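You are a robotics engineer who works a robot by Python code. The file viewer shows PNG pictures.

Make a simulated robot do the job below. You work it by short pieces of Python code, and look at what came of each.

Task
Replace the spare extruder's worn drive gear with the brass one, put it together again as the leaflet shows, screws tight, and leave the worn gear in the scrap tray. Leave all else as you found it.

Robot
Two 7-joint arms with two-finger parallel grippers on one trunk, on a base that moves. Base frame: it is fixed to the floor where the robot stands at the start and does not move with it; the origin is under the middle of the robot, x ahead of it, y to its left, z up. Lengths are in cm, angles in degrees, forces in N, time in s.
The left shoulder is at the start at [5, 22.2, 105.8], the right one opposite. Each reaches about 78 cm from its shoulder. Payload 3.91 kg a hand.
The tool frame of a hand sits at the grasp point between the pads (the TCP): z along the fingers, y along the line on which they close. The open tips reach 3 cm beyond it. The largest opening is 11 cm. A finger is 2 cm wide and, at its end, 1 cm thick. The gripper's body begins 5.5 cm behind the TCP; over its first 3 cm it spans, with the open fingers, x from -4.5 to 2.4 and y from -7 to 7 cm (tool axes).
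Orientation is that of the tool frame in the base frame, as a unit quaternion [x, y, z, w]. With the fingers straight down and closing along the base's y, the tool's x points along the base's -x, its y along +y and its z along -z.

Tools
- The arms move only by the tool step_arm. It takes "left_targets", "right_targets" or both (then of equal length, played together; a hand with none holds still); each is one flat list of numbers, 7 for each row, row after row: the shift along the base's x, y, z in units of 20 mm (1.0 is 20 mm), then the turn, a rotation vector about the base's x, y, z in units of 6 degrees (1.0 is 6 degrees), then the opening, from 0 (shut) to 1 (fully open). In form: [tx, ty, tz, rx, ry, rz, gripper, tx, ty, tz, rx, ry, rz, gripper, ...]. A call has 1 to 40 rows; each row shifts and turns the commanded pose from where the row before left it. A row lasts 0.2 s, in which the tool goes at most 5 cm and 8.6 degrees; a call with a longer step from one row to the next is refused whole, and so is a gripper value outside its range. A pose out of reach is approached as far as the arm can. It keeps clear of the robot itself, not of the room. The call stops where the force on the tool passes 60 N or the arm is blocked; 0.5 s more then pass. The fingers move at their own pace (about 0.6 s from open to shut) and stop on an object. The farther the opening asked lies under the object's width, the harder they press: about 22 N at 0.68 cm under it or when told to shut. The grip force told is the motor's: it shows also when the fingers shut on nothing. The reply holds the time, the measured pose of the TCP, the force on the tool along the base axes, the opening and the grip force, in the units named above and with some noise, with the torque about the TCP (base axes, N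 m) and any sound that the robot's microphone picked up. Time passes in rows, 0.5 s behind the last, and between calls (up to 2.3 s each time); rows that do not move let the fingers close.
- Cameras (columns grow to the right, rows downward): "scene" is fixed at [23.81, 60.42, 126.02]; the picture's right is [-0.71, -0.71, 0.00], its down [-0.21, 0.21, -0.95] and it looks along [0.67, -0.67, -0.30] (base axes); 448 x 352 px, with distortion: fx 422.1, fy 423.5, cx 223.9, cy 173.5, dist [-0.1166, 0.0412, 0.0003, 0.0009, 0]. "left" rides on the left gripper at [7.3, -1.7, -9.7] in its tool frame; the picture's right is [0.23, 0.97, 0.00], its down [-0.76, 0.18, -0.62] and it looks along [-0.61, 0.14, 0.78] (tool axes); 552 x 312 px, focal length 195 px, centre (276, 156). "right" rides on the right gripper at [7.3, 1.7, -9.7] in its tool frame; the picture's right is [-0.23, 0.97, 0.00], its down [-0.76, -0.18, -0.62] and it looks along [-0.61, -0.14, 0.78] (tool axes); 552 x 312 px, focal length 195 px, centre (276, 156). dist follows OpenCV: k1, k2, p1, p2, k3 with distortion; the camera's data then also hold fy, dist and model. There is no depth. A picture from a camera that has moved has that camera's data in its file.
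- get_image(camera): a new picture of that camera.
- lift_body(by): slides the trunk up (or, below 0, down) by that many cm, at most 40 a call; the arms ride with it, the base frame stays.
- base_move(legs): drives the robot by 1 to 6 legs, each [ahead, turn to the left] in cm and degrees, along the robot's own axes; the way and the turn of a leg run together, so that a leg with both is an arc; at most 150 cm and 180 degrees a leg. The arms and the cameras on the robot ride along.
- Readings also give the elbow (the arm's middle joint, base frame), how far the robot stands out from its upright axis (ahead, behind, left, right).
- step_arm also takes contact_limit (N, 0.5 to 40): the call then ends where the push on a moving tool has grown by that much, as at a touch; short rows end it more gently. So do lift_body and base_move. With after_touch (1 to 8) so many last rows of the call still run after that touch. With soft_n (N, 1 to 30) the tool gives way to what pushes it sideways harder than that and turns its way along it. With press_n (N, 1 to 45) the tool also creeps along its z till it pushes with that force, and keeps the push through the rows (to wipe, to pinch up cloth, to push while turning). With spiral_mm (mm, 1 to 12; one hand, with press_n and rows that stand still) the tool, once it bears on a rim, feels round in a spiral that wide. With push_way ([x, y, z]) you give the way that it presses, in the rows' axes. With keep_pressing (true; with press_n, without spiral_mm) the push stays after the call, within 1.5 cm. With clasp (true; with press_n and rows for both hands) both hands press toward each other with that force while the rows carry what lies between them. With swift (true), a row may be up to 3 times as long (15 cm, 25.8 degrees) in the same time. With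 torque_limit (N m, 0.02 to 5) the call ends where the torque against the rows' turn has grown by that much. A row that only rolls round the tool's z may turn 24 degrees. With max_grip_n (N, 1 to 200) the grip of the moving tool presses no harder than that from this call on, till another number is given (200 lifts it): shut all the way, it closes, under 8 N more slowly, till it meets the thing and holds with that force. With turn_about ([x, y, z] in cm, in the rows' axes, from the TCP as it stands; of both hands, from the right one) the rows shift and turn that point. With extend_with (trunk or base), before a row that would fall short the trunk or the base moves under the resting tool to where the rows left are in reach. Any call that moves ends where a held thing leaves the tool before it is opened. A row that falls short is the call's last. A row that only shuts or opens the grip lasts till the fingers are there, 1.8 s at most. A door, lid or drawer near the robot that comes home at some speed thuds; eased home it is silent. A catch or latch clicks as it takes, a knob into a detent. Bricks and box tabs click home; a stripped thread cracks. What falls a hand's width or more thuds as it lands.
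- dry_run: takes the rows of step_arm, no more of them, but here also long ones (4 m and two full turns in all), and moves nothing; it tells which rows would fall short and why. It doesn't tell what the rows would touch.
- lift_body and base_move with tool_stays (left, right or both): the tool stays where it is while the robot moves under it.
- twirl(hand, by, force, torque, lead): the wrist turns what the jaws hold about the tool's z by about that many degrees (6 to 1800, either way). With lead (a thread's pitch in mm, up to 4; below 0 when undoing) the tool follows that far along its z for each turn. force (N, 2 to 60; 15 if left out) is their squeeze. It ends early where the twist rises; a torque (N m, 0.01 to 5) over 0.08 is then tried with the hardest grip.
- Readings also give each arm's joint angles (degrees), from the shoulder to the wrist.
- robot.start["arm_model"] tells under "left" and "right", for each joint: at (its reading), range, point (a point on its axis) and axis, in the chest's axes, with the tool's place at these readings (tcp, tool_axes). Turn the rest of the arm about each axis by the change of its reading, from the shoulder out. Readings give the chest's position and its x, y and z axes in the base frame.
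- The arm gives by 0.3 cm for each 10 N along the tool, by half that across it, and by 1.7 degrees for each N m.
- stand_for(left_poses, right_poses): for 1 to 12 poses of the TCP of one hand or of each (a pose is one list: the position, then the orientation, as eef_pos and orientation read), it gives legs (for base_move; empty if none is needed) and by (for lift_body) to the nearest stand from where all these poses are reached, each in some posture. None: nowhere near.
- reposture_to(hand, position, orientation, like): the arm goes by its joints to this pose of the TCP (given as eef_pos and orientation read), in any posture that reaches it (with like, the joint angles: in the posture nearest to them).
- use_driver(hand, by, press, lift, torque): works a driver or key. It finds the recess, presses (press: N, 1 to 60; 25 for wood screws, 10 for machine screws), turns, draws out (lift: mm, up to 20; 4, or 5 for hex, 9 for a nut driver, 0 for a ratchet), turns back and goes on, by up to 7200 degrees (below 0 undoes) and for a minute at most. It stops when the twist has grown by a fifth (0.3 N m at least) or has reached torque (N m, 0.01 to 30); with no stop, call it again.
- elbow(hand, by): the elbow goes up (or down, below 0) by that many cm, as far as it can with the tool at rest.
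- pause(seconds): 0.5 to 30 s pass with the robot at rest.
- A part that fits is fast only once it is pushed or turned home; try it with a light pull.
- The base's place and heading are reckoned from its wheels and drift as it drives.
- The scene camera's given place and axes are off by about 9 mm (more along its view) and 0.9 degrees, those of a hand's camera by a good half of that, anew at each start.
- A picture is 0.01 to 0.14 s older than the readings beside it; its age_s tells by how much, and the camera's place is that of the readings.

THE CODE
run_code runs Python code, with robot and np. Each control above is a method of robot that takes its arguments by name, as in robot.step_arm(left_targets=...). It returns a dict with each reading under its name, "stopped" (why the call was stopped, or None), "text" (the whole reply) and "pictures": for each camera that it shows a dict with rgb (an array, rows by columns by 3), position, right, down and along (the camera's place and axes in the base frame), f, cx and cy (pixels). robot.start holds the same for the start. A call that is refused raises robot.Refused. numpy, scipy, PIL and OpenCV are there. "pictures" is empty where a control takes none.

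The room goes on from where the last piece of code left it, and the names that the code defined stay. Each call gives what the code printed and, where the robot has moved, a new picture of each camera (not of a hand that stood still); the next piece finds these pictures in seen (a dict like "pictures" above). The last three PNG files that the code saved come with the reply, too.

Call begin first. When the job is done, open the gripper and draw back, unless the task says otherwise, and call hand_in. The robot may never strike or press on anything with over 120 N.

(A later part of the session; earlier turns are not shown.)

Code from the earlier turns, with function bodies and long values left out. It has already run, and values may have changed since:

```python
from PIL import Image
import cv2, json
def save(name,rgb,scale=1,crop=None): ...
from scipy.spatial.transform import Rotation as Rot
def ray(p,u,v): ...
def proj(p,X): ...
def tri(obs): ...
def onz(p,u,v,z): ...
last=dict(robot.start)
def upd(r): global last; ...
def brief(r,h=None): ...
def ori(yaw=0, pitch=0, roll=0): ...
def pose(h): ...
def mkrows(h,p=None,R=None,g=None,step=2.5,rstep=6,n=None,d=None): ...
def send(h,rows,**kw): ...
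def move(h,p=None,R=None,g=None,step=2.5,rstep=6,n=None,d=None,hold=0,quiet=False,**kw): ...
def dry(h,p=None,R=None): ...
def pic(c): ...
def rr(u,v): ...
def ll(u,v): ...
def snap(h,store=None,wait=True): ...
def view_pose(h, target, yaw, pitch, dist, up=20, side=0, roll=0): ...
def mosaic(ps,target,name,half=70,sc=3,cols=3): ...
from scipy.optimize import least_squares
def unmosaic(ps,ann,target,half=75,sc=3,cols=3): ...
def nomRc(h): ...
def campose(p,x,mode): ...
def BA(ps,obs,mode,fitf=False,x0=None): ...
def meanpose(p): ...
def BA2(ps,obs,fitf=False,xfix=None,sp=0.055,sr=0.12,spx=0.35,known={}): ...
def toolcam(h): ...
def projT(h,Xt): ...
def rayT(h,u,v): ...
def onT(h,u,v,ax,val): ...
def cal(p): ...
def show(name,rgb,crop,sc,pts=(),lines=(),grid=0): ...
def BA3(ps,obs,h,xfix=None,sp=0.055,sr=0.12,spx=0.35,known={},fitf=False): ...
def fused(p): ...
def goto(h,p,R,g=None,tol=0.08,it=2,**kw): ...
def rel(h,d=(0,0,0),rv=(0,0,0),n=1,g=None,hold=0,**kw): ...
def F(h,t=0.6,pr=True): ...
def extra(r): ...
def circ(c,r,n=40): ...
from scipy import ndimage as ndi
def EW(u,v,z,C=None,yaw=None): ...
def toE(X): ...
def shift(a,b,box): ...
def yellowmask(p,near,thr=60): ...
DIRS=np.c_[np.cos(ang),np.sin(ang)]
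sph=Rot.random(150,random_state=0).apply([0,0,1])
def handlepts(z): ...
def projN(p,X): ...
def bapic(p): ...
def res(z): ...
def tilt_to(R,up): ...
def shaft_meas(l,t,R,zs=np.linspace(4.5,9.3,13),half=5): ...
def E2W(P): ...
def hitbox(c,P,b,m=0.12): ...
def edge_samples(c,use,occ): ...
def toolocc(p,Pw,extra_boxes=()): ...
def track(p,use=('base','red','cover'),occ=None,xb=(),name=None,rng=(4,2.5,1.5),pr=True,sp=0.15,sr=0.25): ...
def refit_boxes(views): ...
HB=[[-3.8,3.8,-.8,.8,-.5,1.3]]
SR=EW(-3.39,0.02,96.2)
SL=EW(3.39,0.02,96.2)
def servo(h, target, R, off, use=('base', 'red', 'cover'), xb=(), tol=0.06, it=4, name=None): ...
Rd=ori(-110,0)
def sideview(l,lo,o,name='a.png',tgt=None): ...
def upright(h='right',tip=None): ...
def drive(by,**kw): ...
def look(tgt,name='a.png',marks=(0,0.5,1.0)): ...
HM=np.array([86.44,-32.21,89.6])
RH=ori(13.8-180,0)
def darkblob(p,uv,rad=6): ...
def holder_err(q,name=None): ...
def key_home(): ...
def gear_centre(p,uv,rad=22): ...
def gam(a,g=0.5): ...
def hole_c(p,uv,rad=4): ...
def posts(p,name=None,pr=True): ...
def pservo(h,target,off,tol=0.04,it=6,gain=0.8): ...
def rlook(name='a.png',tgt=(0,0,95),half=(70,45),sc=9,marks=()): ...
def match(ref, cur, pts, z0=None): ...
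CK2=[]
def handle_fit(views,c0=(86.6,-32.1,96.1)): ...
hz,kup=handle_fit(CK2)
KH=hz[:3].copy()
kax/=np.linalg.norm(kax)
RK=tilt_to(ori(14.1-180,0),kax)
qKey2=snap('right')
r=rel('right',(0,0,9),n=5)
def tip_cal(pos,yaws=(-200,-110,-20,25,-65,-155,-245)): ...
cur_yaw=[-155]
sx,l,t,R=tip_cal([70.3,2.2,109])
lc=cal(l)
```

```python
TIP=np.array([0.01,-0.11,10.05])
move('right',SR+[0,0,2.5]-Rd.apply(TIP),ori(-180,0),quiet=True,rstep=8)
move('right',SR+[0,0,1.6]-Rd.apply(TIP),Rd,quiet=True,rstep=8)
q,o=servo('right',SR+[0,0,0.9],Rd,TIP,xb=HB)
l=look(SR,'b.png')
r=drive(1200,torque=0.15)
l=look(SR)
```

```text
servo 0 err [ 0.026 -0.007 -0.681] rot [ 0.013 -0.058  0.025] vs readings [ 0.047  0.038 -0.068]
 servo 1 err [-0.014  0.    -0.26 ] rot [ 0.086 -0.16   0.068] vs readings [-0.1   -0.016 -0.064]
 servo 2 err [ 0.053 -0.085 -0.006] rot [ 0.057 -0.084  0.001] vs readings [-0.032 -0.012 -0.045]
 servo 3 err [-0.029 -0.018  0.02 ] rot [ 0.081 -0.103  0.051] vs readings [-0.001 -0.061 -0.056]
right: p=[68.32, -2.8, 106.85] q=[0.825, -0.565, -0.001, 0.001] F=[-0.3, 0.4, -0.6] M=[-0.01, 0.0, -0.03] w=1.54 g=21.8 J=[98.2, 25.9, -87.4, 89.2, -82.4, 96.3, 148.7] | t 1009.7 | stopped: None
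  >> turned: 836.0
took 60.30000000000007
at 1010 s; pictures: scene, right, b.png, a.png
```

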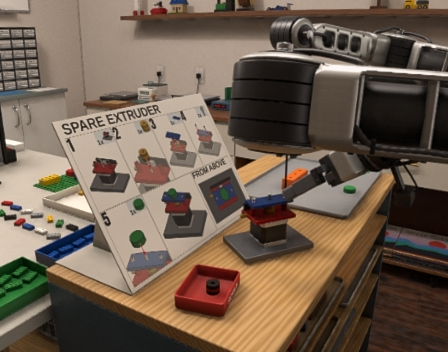

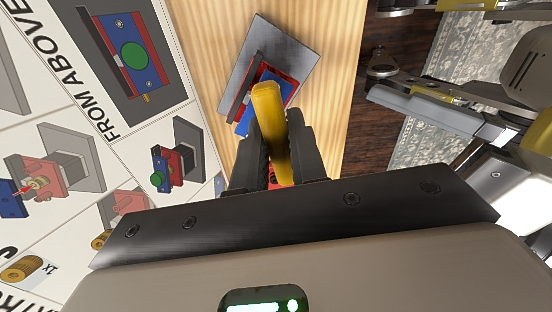

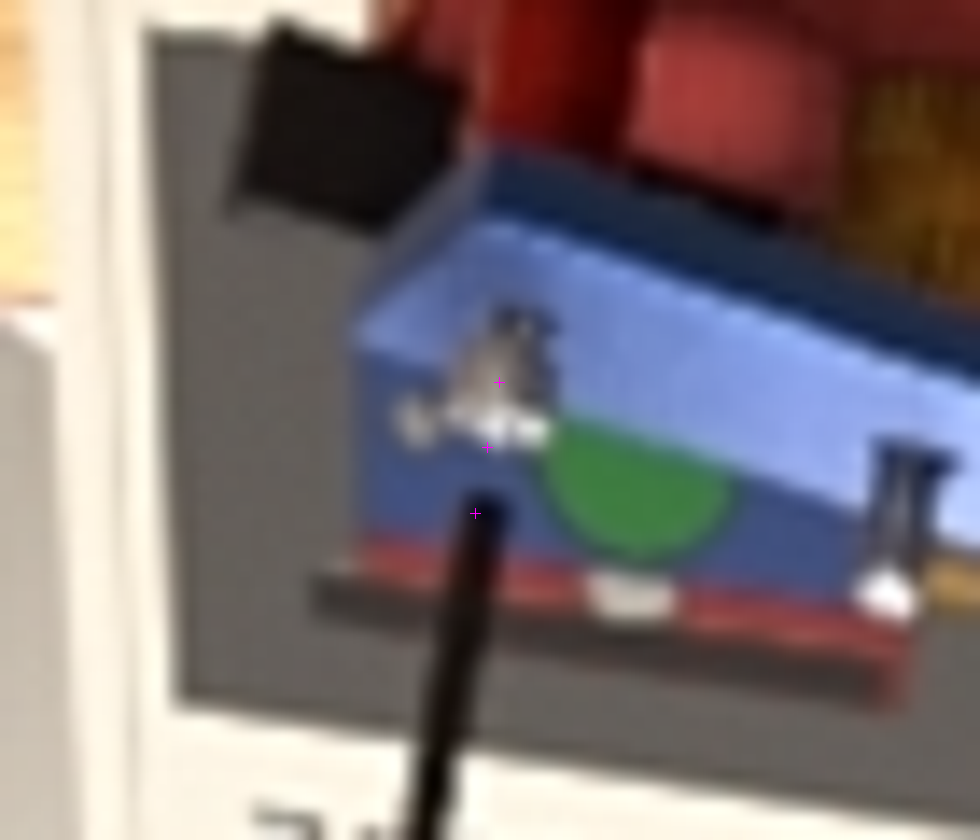

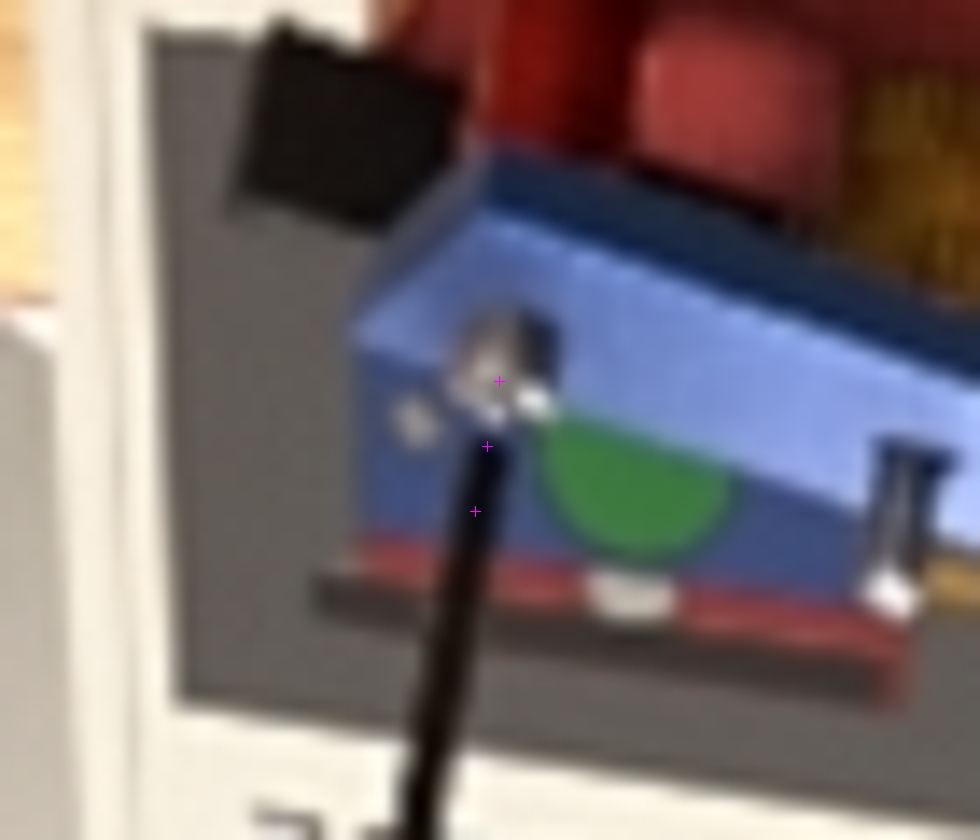

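```python
def to_screw(S,h):
    r=rel('right',(0,0,1.8),n=4,contact_limit=4)
    if r['stopped']: print('lift stopped');brief(r,'right');return False
    j7=last['right_joint angles'][6]
    if abs(j7)>110: rel('right',rv=(0,0,np.sign(j7)*60),n=8)
    move('right',S+[0,0,2.0]-Rd.apply(TIP),Rd,quiet=True,rstep=8)
    move('right',S+[0,0,h+0.2]-Rd.apply(TIP),Rd,quiet=True,contact_limit=3)
    q,o=servo('right',S+[0,0,h],Rd,TIP,xb=HB);return True
if to_screw(SL,0.9):
    l=look(SL,'b.png')
    r=drive(1200,torque=0.15)
    l=look(SL)
```

```text
servo 0 err [-0.026  0.038 -0.025] rot [0.673 0.153 0.19 ] vs readings [-0.046 -0.034 -0.024]
 servo 1 err [0.079 0.018 0.182] rot [-0.132  0.236  0.374] vs readings [-0.041  0.016 -0.148]
 servo 2 err [ 0.005 -0.058  0.101] rot [-0.089  0.321  0.302] vs readings [-0.039 -0.023 -0.125]
right: p=[70.88, 3.55, 106.82] q=[0.876, -0.482, 0.001, -0.002] F=[-0.8, -0.4, 0.0] M=[0.02, 0.01, 0.02] w=1.54 g=21.9 J=[94.7, 12.1, -82.7, 70.9, -88.4, 99.2, 133.0] | t 1075.7 | stopped: None
  >> turned: 441.0
took 55.90000000000009
at 1076 s; pictures: scene, right, b.png, a.png
```

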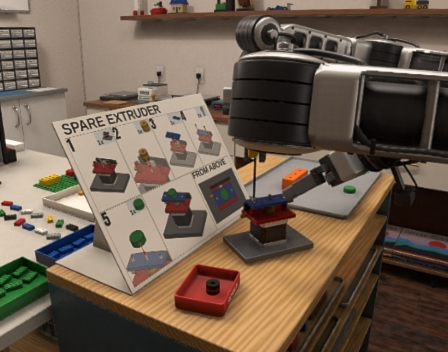

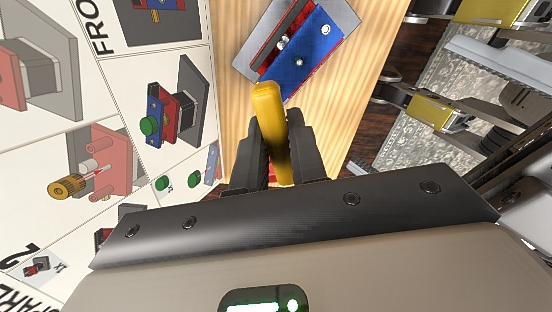

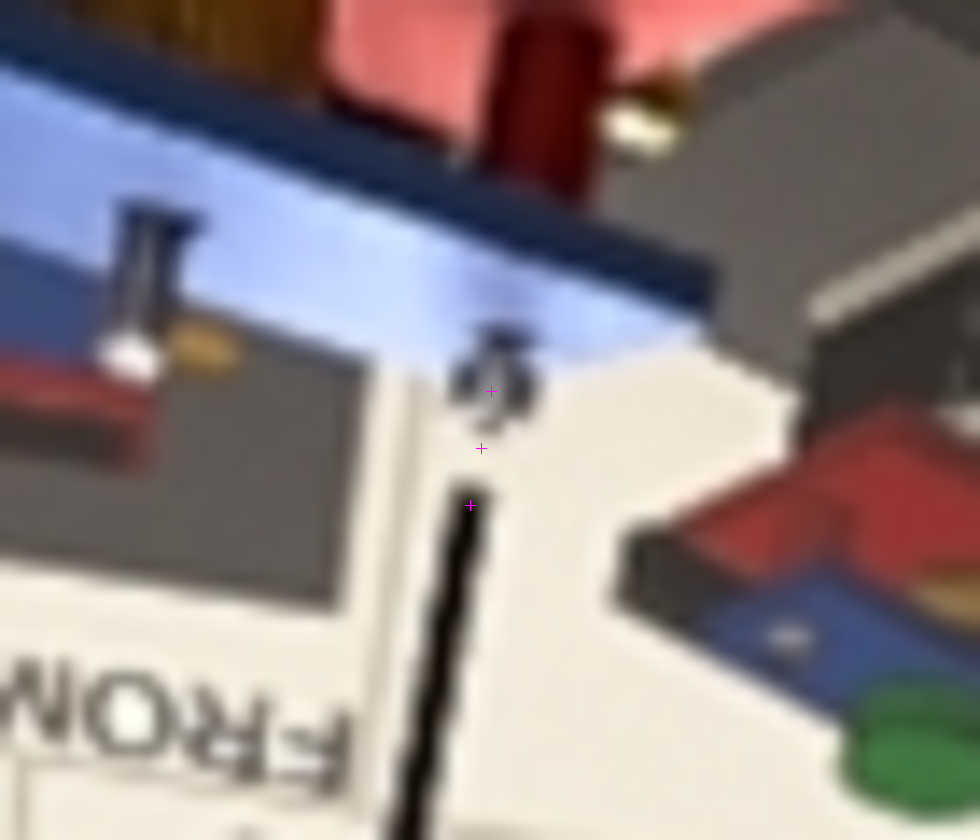

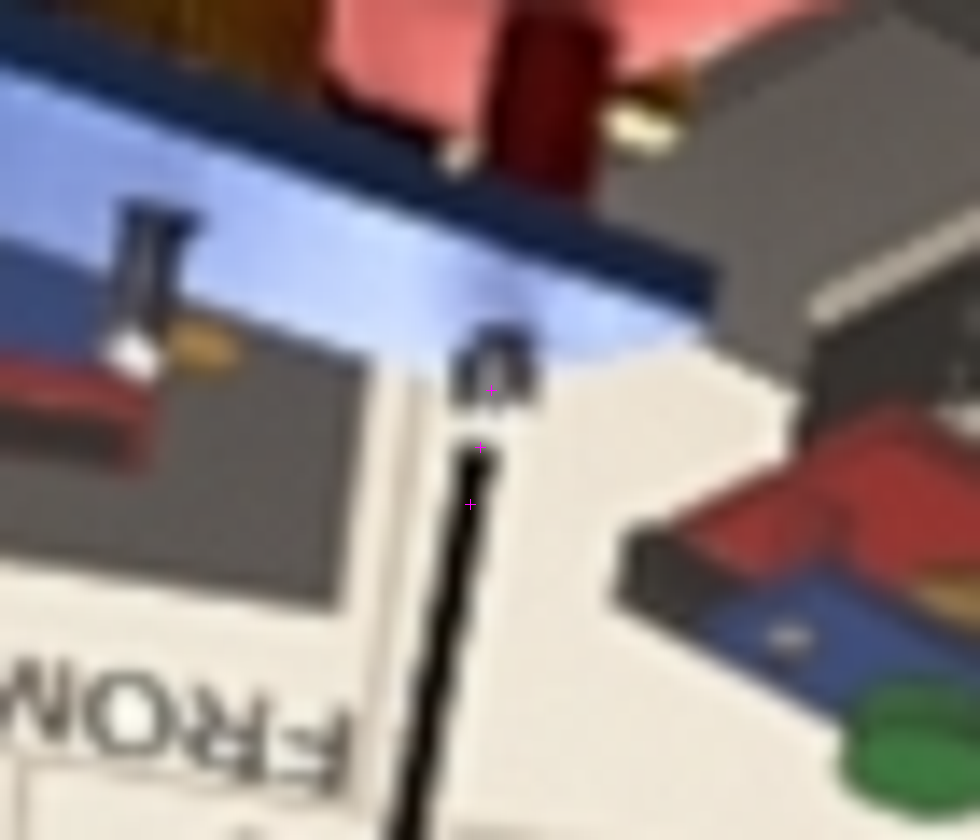

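```python
if to_screw(SL,0.75):
    r=drive(1500)
    l=look(SL)
```

```text
servo 0 err [ 0.252 -0.02  -0.034] rot [-0.099 -0.046  0.278] vs readings [-0.005 -0.031 -0.181]
 servo 1 err [-0.025 -0.096 -0.005] rot [-0.098 -0.047  0.185] vs readings [-0.102 -0.005 -0.022]
 servo 2 err [-0.029 -0.091 -0.033] rot [-0.142 -0.17   0.175] vs readings [-0.085  0.001  0.001]
 servo 3 err [ 0.024 -0.008  0.085] rot [-0.039 -0.085  0.28 ] vs readings [-0.019  0.023 -0.124]
right: p=[70.81, 3.56, 106.59] q=[0.937, -0.348, -0.006, -0.001] F=[-0.1, 0.6, -0.6] M=[0.01, 0.02, -0.03] w=1.54 g=22.6 J=[93.7, 12.0, -81.3, 70.4, -89.2, 100.0, 115.7] | t 1137.7 | stopped: None
  >> turned: 852.0
took 51.700000000000045
at 1138 s; pictures: scene, right, a.png
```

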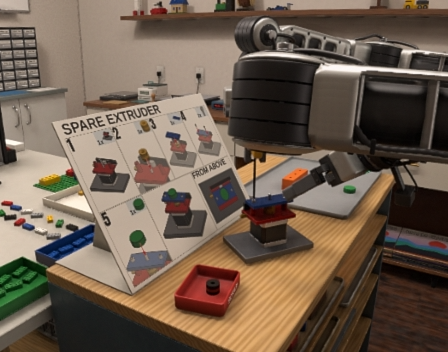

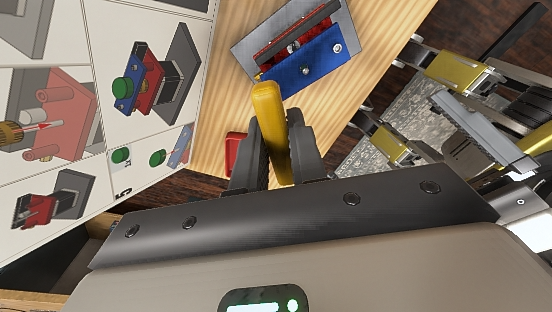

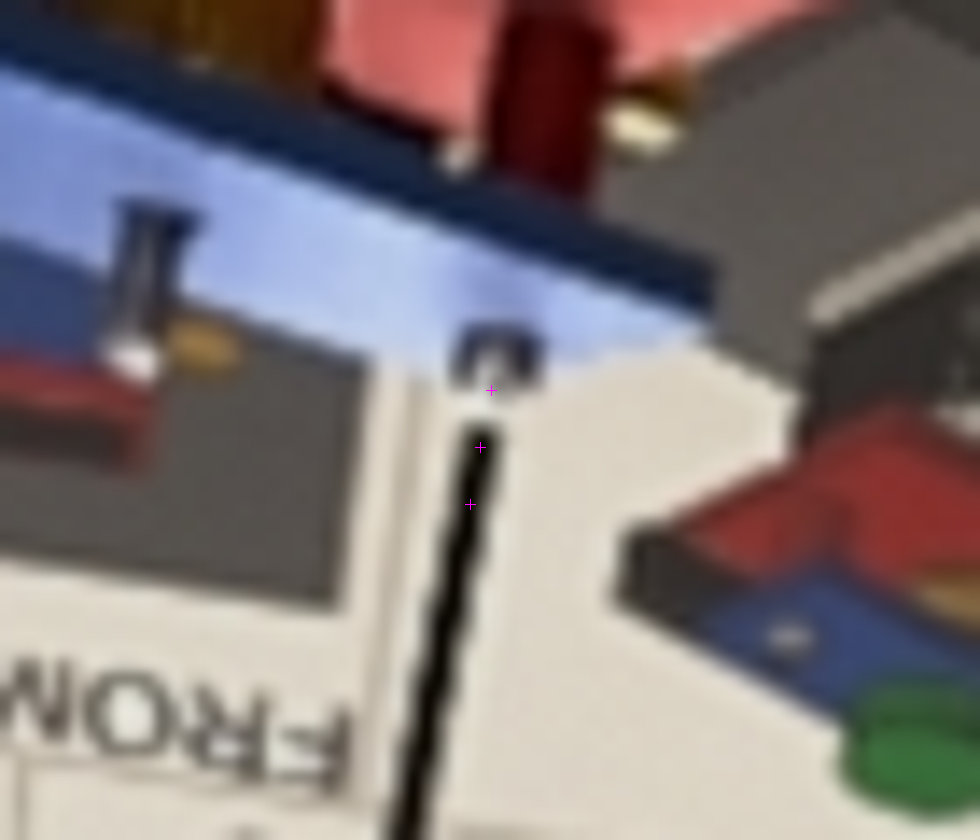

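```python
if to_screw(SL,0.55):
    r=drive(900)
    l=look(SL);F('right')
```

```text
servo 0 err [-0.018  0.202 -0.031] rot [0.166 0.422 0.541] vs readings [-0.009 -0.003 -0.177]
 servo 1 err [ 0.03   0.024 -0.033] rot [-0.17   0.177  0.067] vs readings [-0.042  0.011 -0.166]
right: p=[70.72, 3.55, 106.07] q=[0.991, 0.133, 0.0, -0.001] F=[0.1, -0.7, 0.0] M=[-0.01, -0.05, -0.01] w=1.54 g=21.8 J=[93.0, 12.1, -81.4, 71.1, -90.1, 99.5, 60.3] | t 1176.7 | stopped: the twist has grown
  >> turned: 126.0
  >> stopped: the twist has grown
took 30.799999999999955
right p [70.72, 3.54, 106.07] meanF [-0.06 -0.25 -0.11] M [-0.04, 0.03, -0.01] w 1.54 g 22.3
at 1178 s; pictures: scene, right, a.png
```

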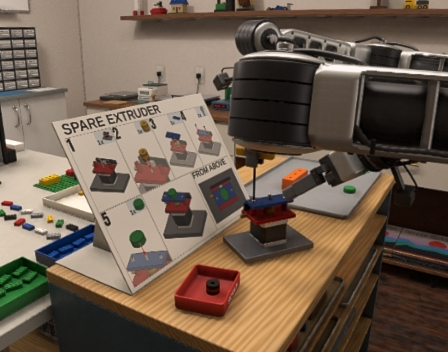

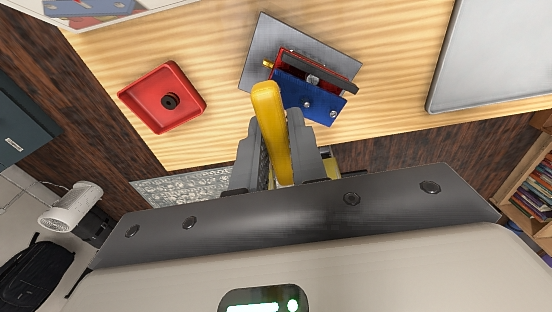

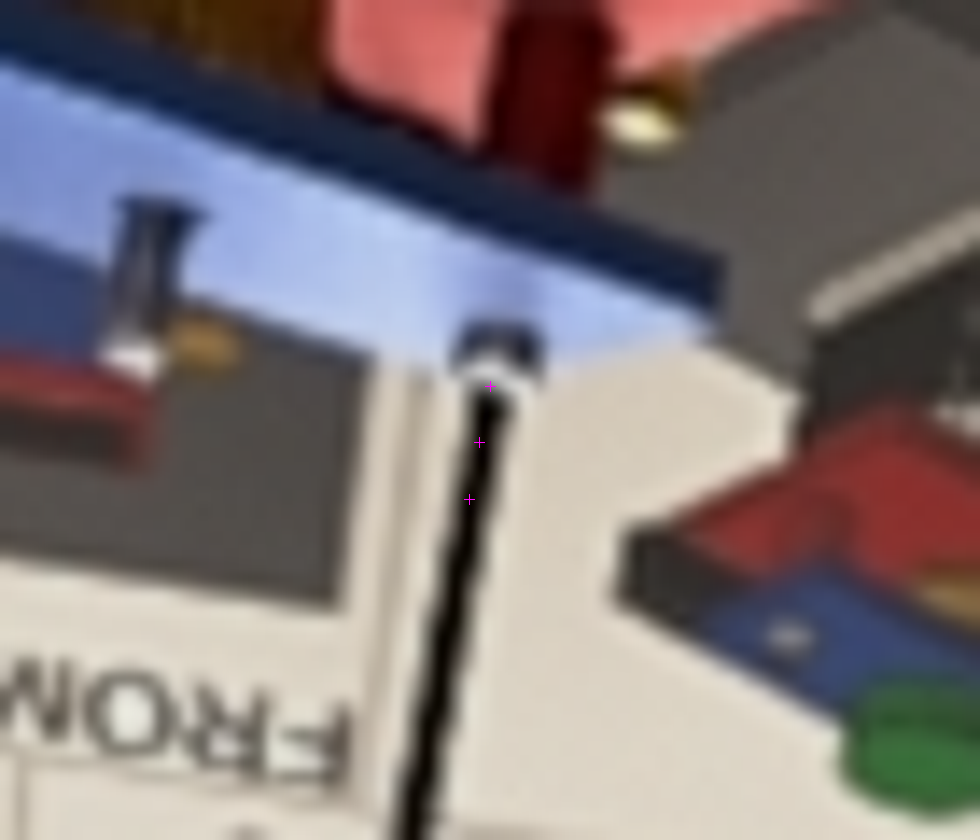

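```python
def torque_test(lim=0.33,maxn=24):
    r=rel('right',hold=5,press_n=6);print(r['right_eef_pos'],r['right_force'])
    tot=0;log=[]
    for i in range(maxn):
        st=1.5 if not log or log[-1][1]<0.18 else 0.8
        r=rel('right',rv=(0,0,-st),hold=1);tot+=st;m=r['right_moment'][2];log.append((round(tot,1),m))
        for l_ in r['text'].split('\n'):
            if 'heard' in l_: print(l_)
        if m>lim or r['stopped']: break
    print(log);F('right')
    for i in range(8):
        if last['right_moment'][2]<0.05: break
        rel('right',rv=(0,0,1.5),hold=1)
    rel('right',rv=(0,0,1.0));F('right')
torque_test()
```

```text
[70.72, 3.53, 106.07] [-0.8, 0.2, 6.1]
[(1.5, 0.01), (3.0, 0.13), (4.5, 0.14), (6.0, 0.27), (6.8, 0.29), (7.6, 0.2), (8.4, 0.25), (9.2, 0.24), (10.0, 0.22), (10.8, 0.3), (11.6, 0.24), (12.4, 0.28), (13.2, 0.27), (14.0, 0.31), (14.8, 0.3), (15.6, 0.33), (16.4, 0.25), (17.2, 0.3), (18.0, 0.17), (19.5, 0.33), (20.3, 0.35)]
right p [70.84, 3.62, 106.0] meanF [ 0.73 -0.04  5.53] M [-0.05, 0.04, 0.26] w 1.55 g 22.2
right p [70.87, 3.63, 106.0] meanF [-0.16 -0.73  7.18] M [-0.05, 0.0, 0.02] w 1.54 g 21.9
at 1194 s; pictures: scene, right
```

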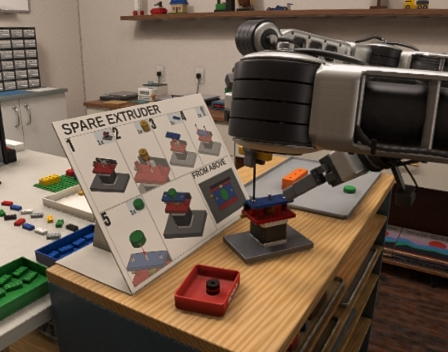

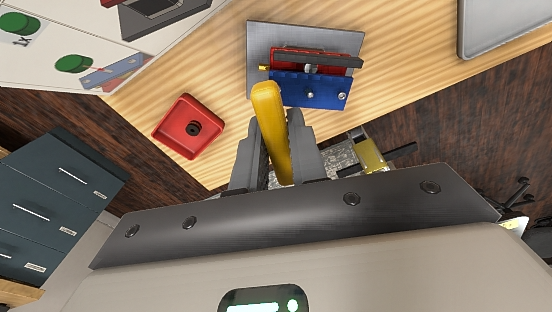

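```python
lprev=l
l=snap('left')
A=show('a.png',lprev['rgb'],(200,0,380,130),7);B=show('a.png',l['rgb'],(200,0,380,130),7)
M=Image.new('RGB',(1260,1820));M.paste(A,(0,0));M.paste(B,(0,910));M.save('a.png')
print('base right corner',shift(lprev,l,(205,2,235,35)),'base left',shift(lprev,l,(335,8,375,45)),'leaflet',shift(lprev,l,(225,135,290,185)))
```

```text
base right corner [0.217 0.231] base left [-0.097  0.267] leaflet [0.298 0.022]
at 1194 s; pictures: scene, a.png
```

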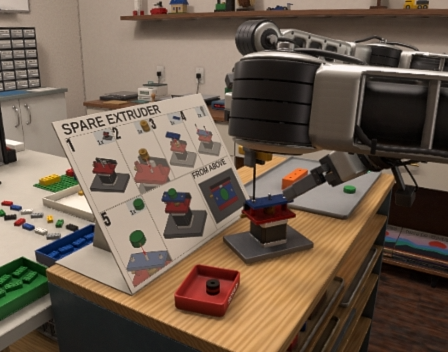

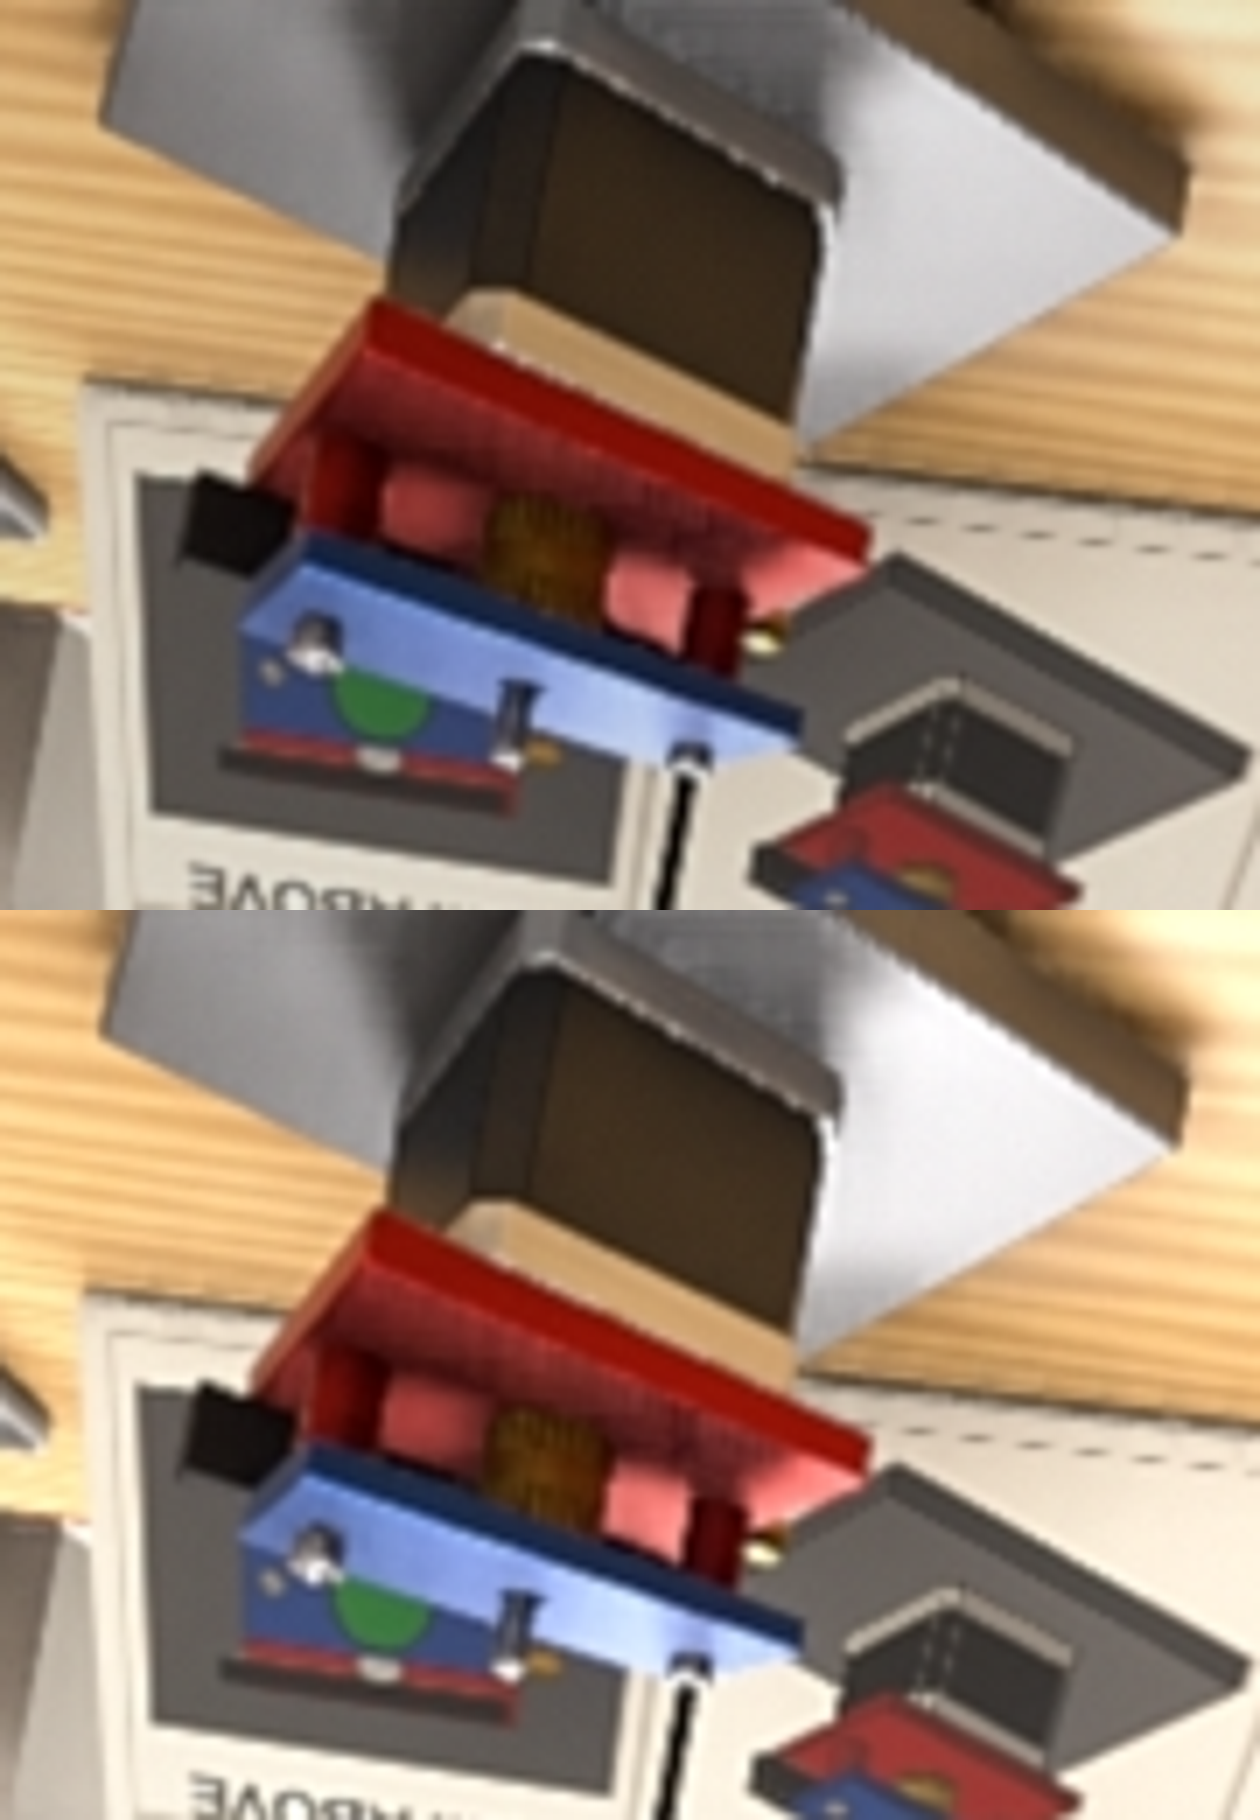

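```python
def key_out():
    for i in range(4):
        rel('right',(0,0,0.2));f=F('right')
        if f[2]<-6: return False
    return True
if key_out() and to_screw(SR,0.7):
    r=drive(1200)
    l=look(SR);F('right')
```

```text
right p [70.78, 3.5, 105.98] meanF [-0.87  0.8   2.05] M [0.11, 0.03, 0.11] w 1.54 g 22.2
right p [70.78, 3.52, 105.98] meanF [-0.43  0.84 -2.06] M [0.06, 0.0, 0.09] w 1.54 g 22.3
right p [70.75, 3.56, 105.98] meanF [ 0.35 -1.21 -5.46] M [-0.05, -0.09, 0.13] w 1.54 g 22.2
right p [70.76, 3.48, 105.99] meanF [ -0.5   -0.23 -10.85] M [0.03, 0.01, 0.03] w 1.54 g 22.4
at 1198 s; pictures: scene
```

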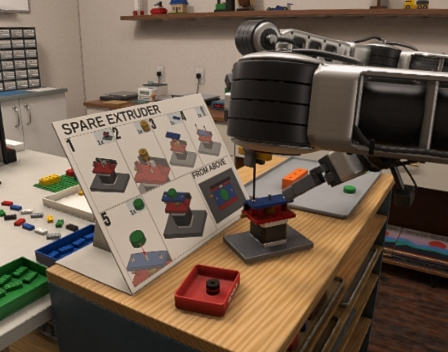

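```python
rel('right',(0,0,-0.25));F('right')
for i in range(6):
    rel('right',rv=(0,0,1.0));f=F('right')
    if f[2]>-1.5 or last['right_moment'][2]<-0.1: break
```

```text
right p [70.78, 3.49, 106.0] meanF [-1.05 -0.34 -6.41] M [-0.03, 0.07, 0.07] w 1.54 g 22.0
right p [70.84, 3.53, 105.92] meanF [-1.46 -0.25 -6.09] M [-0.05, 0.14, 0.06] w 1.54 g 21.9
right p [70.84, 3.37, 106.17] meanF [-0.42 -0.24 -2.51] M [-0.06, 0.09, 0.04] w 1.54 g 22.0
right p [70.84, 3.38, 106.2] meanF [-0.27  0.   -1.87] M [-0.01, 0.02, 0.02] w 1.54 g 22.2
right p [70.82, 3.47, 106.08] meanF [-0.84  0.67 -0.21] M [0.08, 0.03, -0.02] w 1.54 g 21.6
at 1204 s; pictures: scene, right
```

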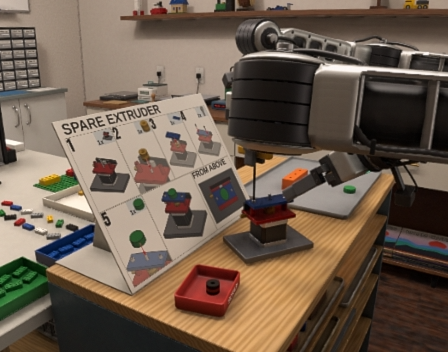

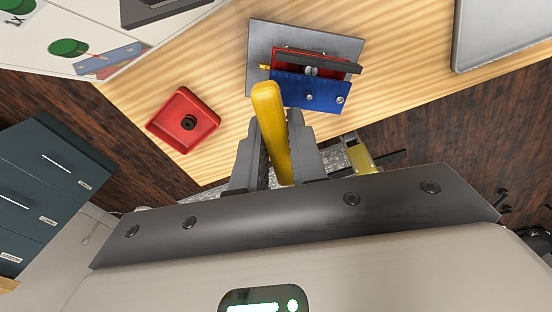

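```python
if key_out() and to_screw(SR,0.7):
    l=look(SR,'b.png')
    r=drive(1200)
    l=look(SR);F('right')
```

```text
right p [70.94, 3.42, 106.37] meanF [ 0.26 -0.27 -0.39] M [0.0, 0.02, 0.03] w 1.54 g 22.2
right p [70.88, 3.57, 106.53] meanF [ 0.23 -0.2  -0.39] M [0.0, 0.04, 0.04] w 1.54 g 22.7
right p [70.89, 3.46, 106.8] meanF [ 0.04 -0.12 -0.14] M [0.0, 0.01, -0.01] w 1.54 g 22.0
right p [70.9, 3.47, 107.07] meanF [-0.12 -0.18 -0.13] M [-0.01, 0.01, 0.0] w 1.54 g 21.5
 servo 0 err [-0.049  0.032 -0.21 ] rot [ 0.014 -0.194  0.189] vs readings [ 0.19   0.037 -0.001]
 servo 1 err [-0.12  -0.05  -0.025] rot [ 0.14  -0.219  0.162] vs readings [ 0.163 -0.077 -0.001]
 servo 2 err [ 0.083  0.013 -0.007] rot [ 0.08  -0.241  0.182] vs readings [ 0.072 -0.051  0.075]
 servo 3 err [ 0.08   0.008 -0.019] rot [ 0.089 -0.216  0.158] vs readings [ 0.069 -0.049  0.087]
 servo 4 err [-0.06   0.02  -0.007] rot [ 0.111 -0.192  0.116] vs readings [ 0.165 -0.042  0.043]
right: p=[68.28, -2.73, 105.9] q=[0.966, -0.258, 0.005, 0.0] F=[-1.0, -0.9, -0.9] M=[0.01, -0.01, 0.02] w=1.54 g=22.0 J=[86.5, 24.7, -74.4, 90.6, -93.7, 104.1, 111.0] | t 1281.3 | stopped: the twist has grown
  >> turned: 813.0
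  >> stopped: the twist has grown
took 63.59999999999991
right p [68.28, -2.74, 105.9] meanF [-0.33 -0.41 -0.25] M [-0.03, 0.0, 0.03] w 1.54 g 22.2
at 1282 s; pictures: scene, right, b.png, a.png
```

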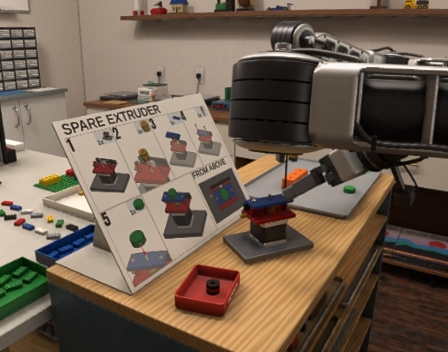

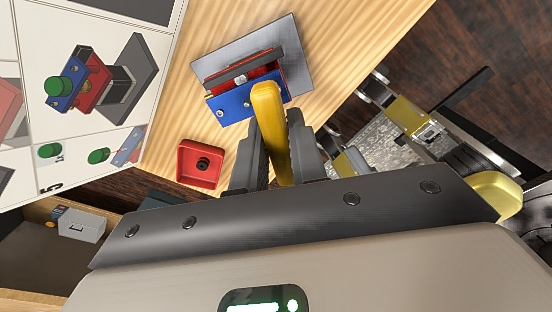

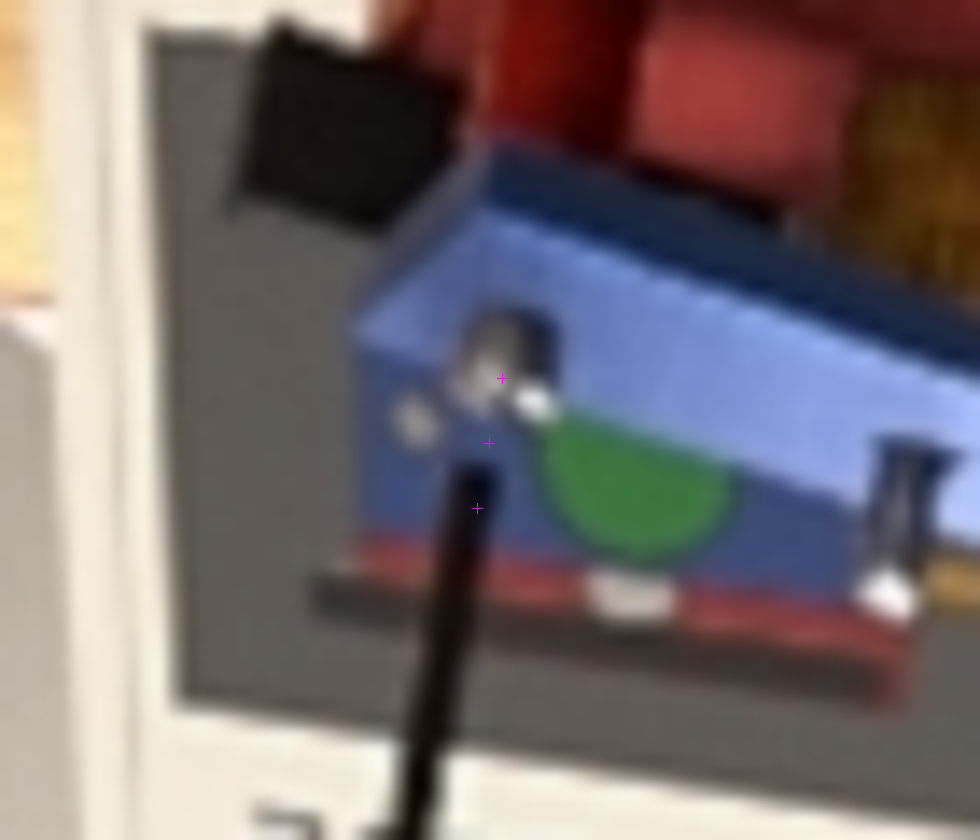

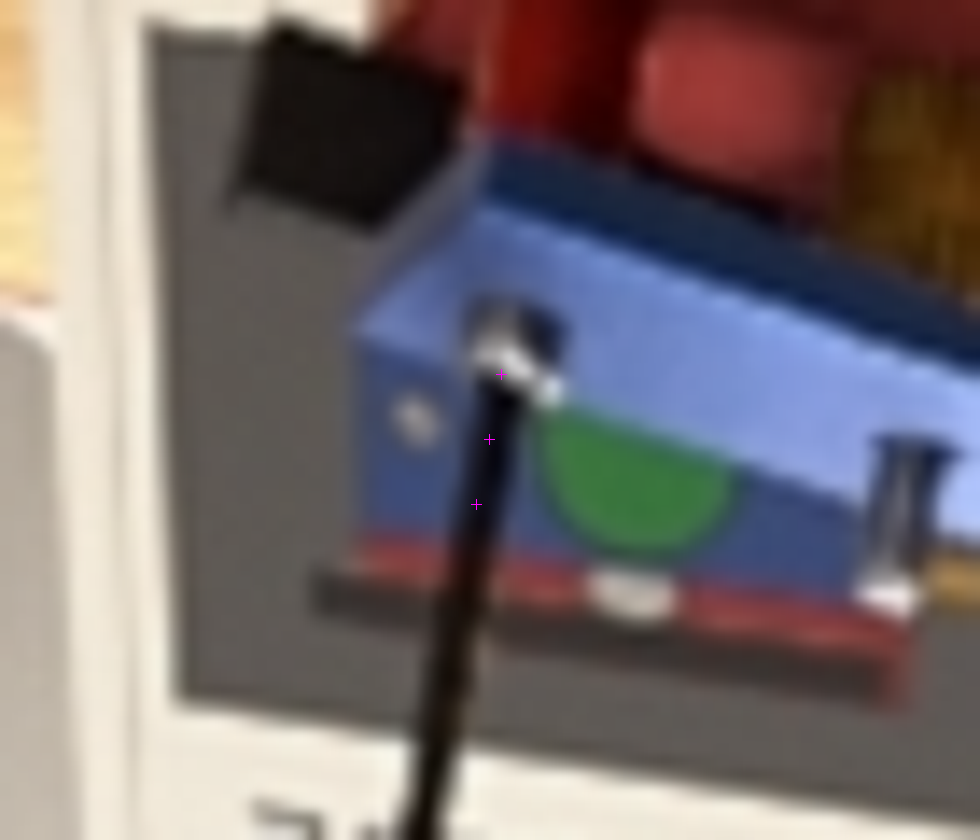

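```python
torque_test(lim=0.33,maxn=26)
def key_free():
    rel('right',(0,0,0.3));f=F('right')
    for i in range(12):
        if last['right_eef_pos'][2]>106.75 and f[2]>-1.5: return True
        if f[2]>-2.5: rel('right',(0,0,0.15))
        else: rel('right',rv=(0,0,1.0 if last['right_moment'][2]>-0.06 else -1.0))
        f=F('right')
    return False
print(key_free())
l=look(SR)
```

```text
[68.27, -2.71, 105.89] [-0.7, -2.0, 5.4]
[(1.5, 0.02), (3.0, 0.14), (4.5, 0.27), (5.3, 0.31), (6.1, 0.32), (6.9, 0.31), (7.7, 0.28), (8.5, 0.31), (9.3, 0.31), (10.1, 0.31), (10.9, 0.31), (11.7, 0.28), (12.5, 0.32), (13.3, 0.29), (14.1, 0.26), (14.9, 0.33), (15.7, 0.32), (16.5, 0.34)]
right p [68.37, -2.77, 105.9] meanF [-1.55 -2.09  5.49] M [-0.11, 0.0, 0.23] w 1.55 g 22.1
right p [68.53, -2.61, 105.96] meanF [-0.45 -1.38  5.43] M [-0.15, 0.07, 0.03] w 1.54 g 22.4
right p [68.34, -2.86, 105.96] meanF [1.14 0.61 0.  ] M [0.05, -0.07, -0.01] w 1.54 g 22.0
right p [68.3, -2.79, 106.01] meanF [ 1.23 -0.96 -3.31] M [-0.09, -0.12, 0.02] w 1.54 g 21.9
right p [68.27, -2.66, 106.1] meanF [-0.05 -1.14 -2.44] M [-0.13, 0.02, 0.02] w 1.54 g 21.8
right p [68.47, -2.72, 106.38] meanF [-0.46 -0.13 -0.4 ] M [0.01, 0.01, 0.01] w 1.54 g 21.8
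right p [68.48, -2.73, 106.47] meanF [-0.19 -0.09 -0.55] M [0.02, 0.01, -0.01] w 1.54 g 22.2
right p [68.38, -2.69, 106.61] meanF [ 0.21 -0.15 -0.28] M [0.01, 0.02, -0.01] w 1.54 g 21.5
right p [68.47, -2.67, 106.62] meanF [-0.23 -0.16 -0.26] M [0.01, 0.0, -0.01] w 1.54 g 21.8
right p [68.45, -2.75, 106.81] meanF [ 0.13 -0.19 -0.33] M [-0.05, -0.04, -0.01] w 1.54 g 21.8
True
at 1304 s; pictures: scene, right, a.png
```

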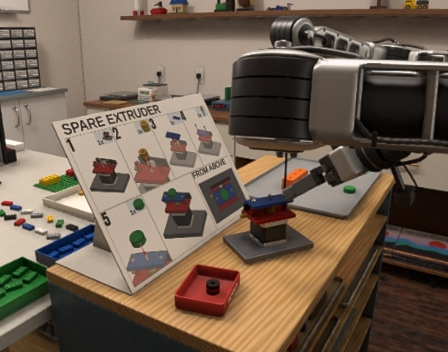

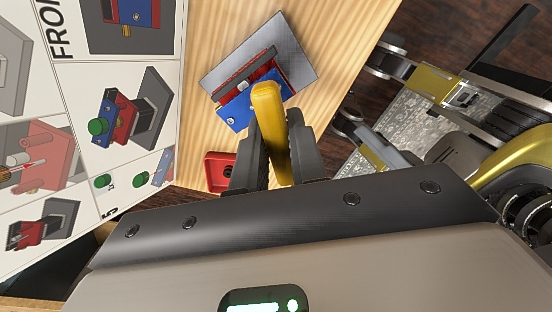

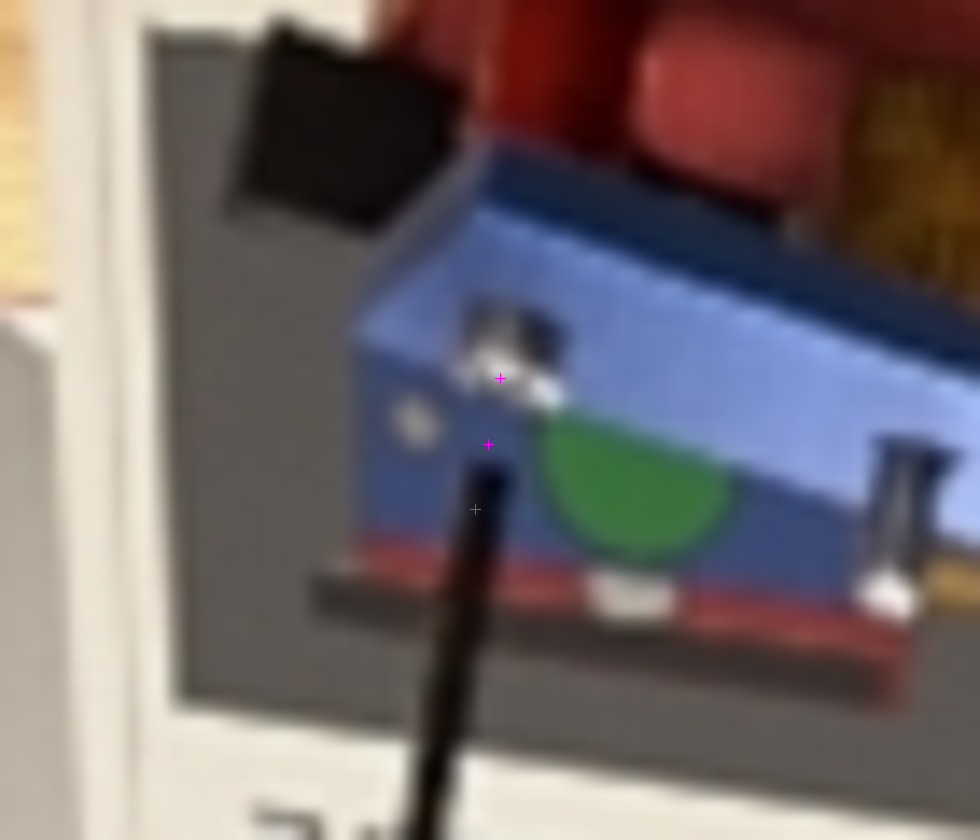

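```python
rel('right',(0,0,4),n=4,contact_limit=4)
move('right',[76,-14,111],RH,quiet=True)
move('right',[86.4,-32.2,106],RH,quiet=True)
q=goto('right',HM+[0,0,1.2]-RH.apply(TIP),RH,it=1)
print(holder_err(q,'a.png'))
r=key_home()
```

```text
right at [ 86.344 -32.37  100.753] err [0.112 0.051 0.097] [-0.143 -0.084 -0.188] F [-0.01, -0.15, -0.46] J [90.1, 46.5, -84.9, 51.4, -93.0, 94.2, 7.0]
holes [ 85.594 -28.74   89.6  ] [ 87.268 -35.497  89.6  ] spacing 6.960964220372418 mid [ 86.431 -32.118  89.6  ] tip [ 86.313 -32.236  90.703]
[ 0.118  0.118 -1.103]
holes [ 85.553 -28.802  89.6  ] [ 87.232 -35.571  89.6  ] spacing 6.973233517209524 mid [ 86.392 -32.187  89.6  ] tip [ 86.312 -32.108  89.964]
holes [ 85.702 -28.811  89.6  ] [ 87.394 -35.551  89.6  ] spacing 6.949212351726763 mid [ 86.548 -32.181  89.6  ] tip [ 86.511 -32.163  89.864]
holes [ 85.625 -28.81   89.6  ] [ 87.307 -35.56   89.6  ] spacing 6.955648303391267 mid [ 86.466 -32.185  89.6  ] tip [ 86.517 -32.23   89.901]
right: p=[86.52, -32.32, 99.5] q=[0.993, 0.122, -0.001, -0.001] F=[-0.5, -0.5, -1.2] M=[-0.02, -0.04, 0.0] w=1.54 g=21.9 J=[88.8, 46.1, -85.0, 50.8, -93.1, 92.8, 6.8] | t 1318.1 | stopped: stopped in row 4 (right hand): the force on the tool changed by as much as was asked; the commanded pose now lies on the row's line, as far along as the tool got
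right p [86.52, -32.32, 99.5] meanF [ 0.12 -0.21  0.35] M [-0.02, 0.03, 0.0] w 1.54 g 21.8
at 1319 s; pictures: scene, right, a.png
```

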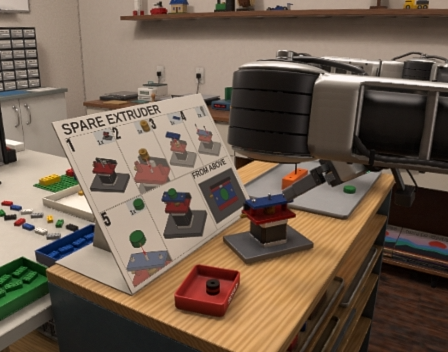

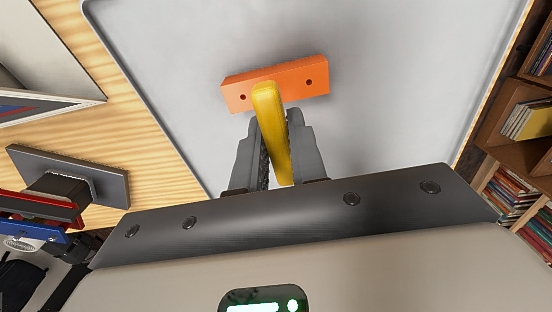

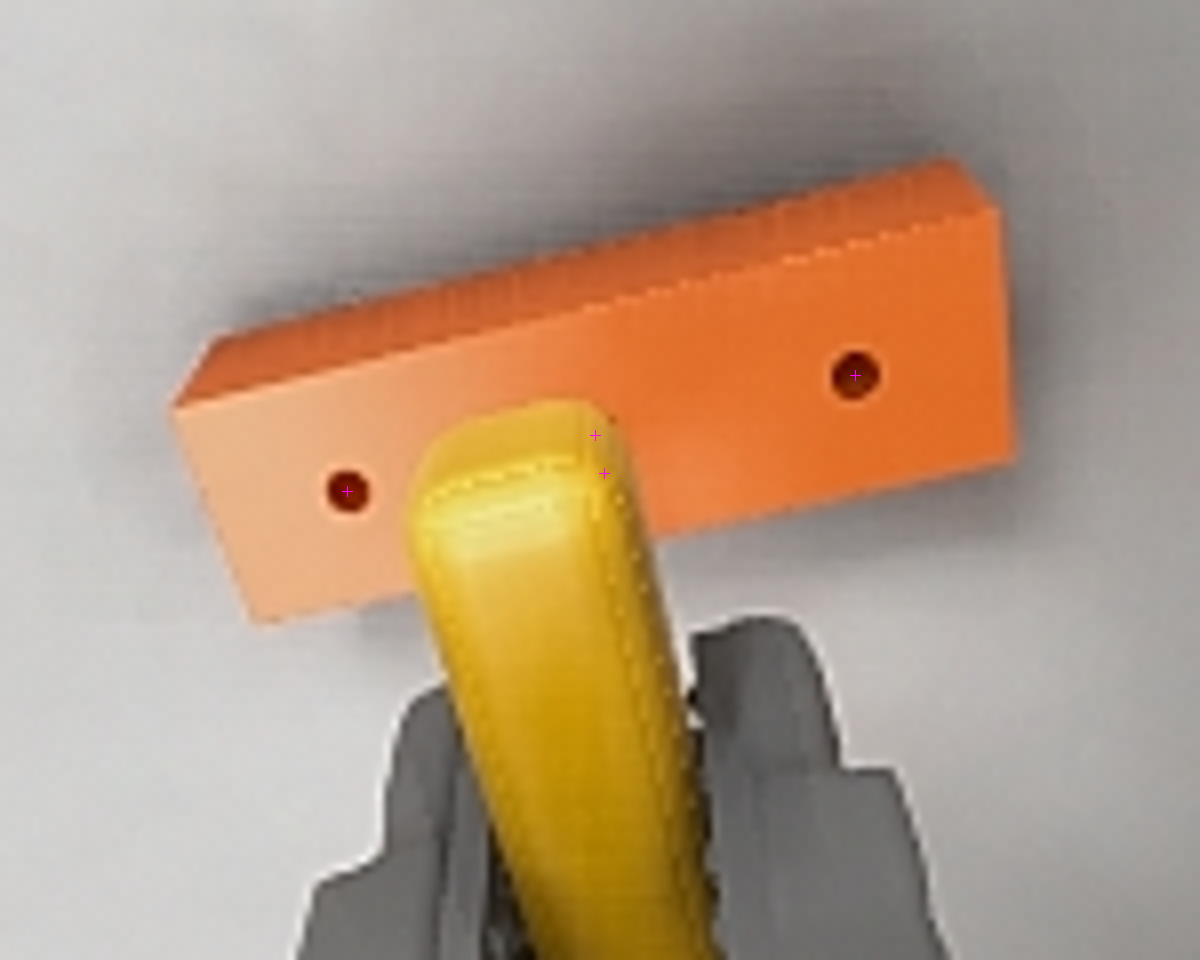

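```python
e=holder_err(qKey2);t,R=fused(qKey2);print('at pick: hole top in tool',R.inv().apply(t+R.apply(TIP)+e-t))
q=snap('right');e=holder_err(q);print('now',e)
A=show('a.png',qKey2['rgb'],(235,70,315,195),8);B=show('a.png',q['rgb'],(235,70,315,195),8)
M=Image.new('RGB',(1280,1000));M.paste(A,(0,0));M.paste(B,(640,0));M.save('a.png')
```

```text
holes [ 85.621 -28.839  89.6  ] [ 87.315 -35.566  89.6  ] spacing 6.9370384288931675 mid [ 86.468 -32.202  89.6  ] tip [ 86.337 -32.186  86.59 ]
at pick: hole top in tool [-0.021 -0.08   7.037]
holes [ 85.645 -28.781  89.6  ] [ 87.323 -35.505  89.6  ] spacing 6.930935234645628 mid [ 86.484 -32.143  89.6  ] tip [ 86.499 -32.179  89.456]
now [-0.016  0.036  0.144]
at 1319 s; pictures: scene, a.png
```

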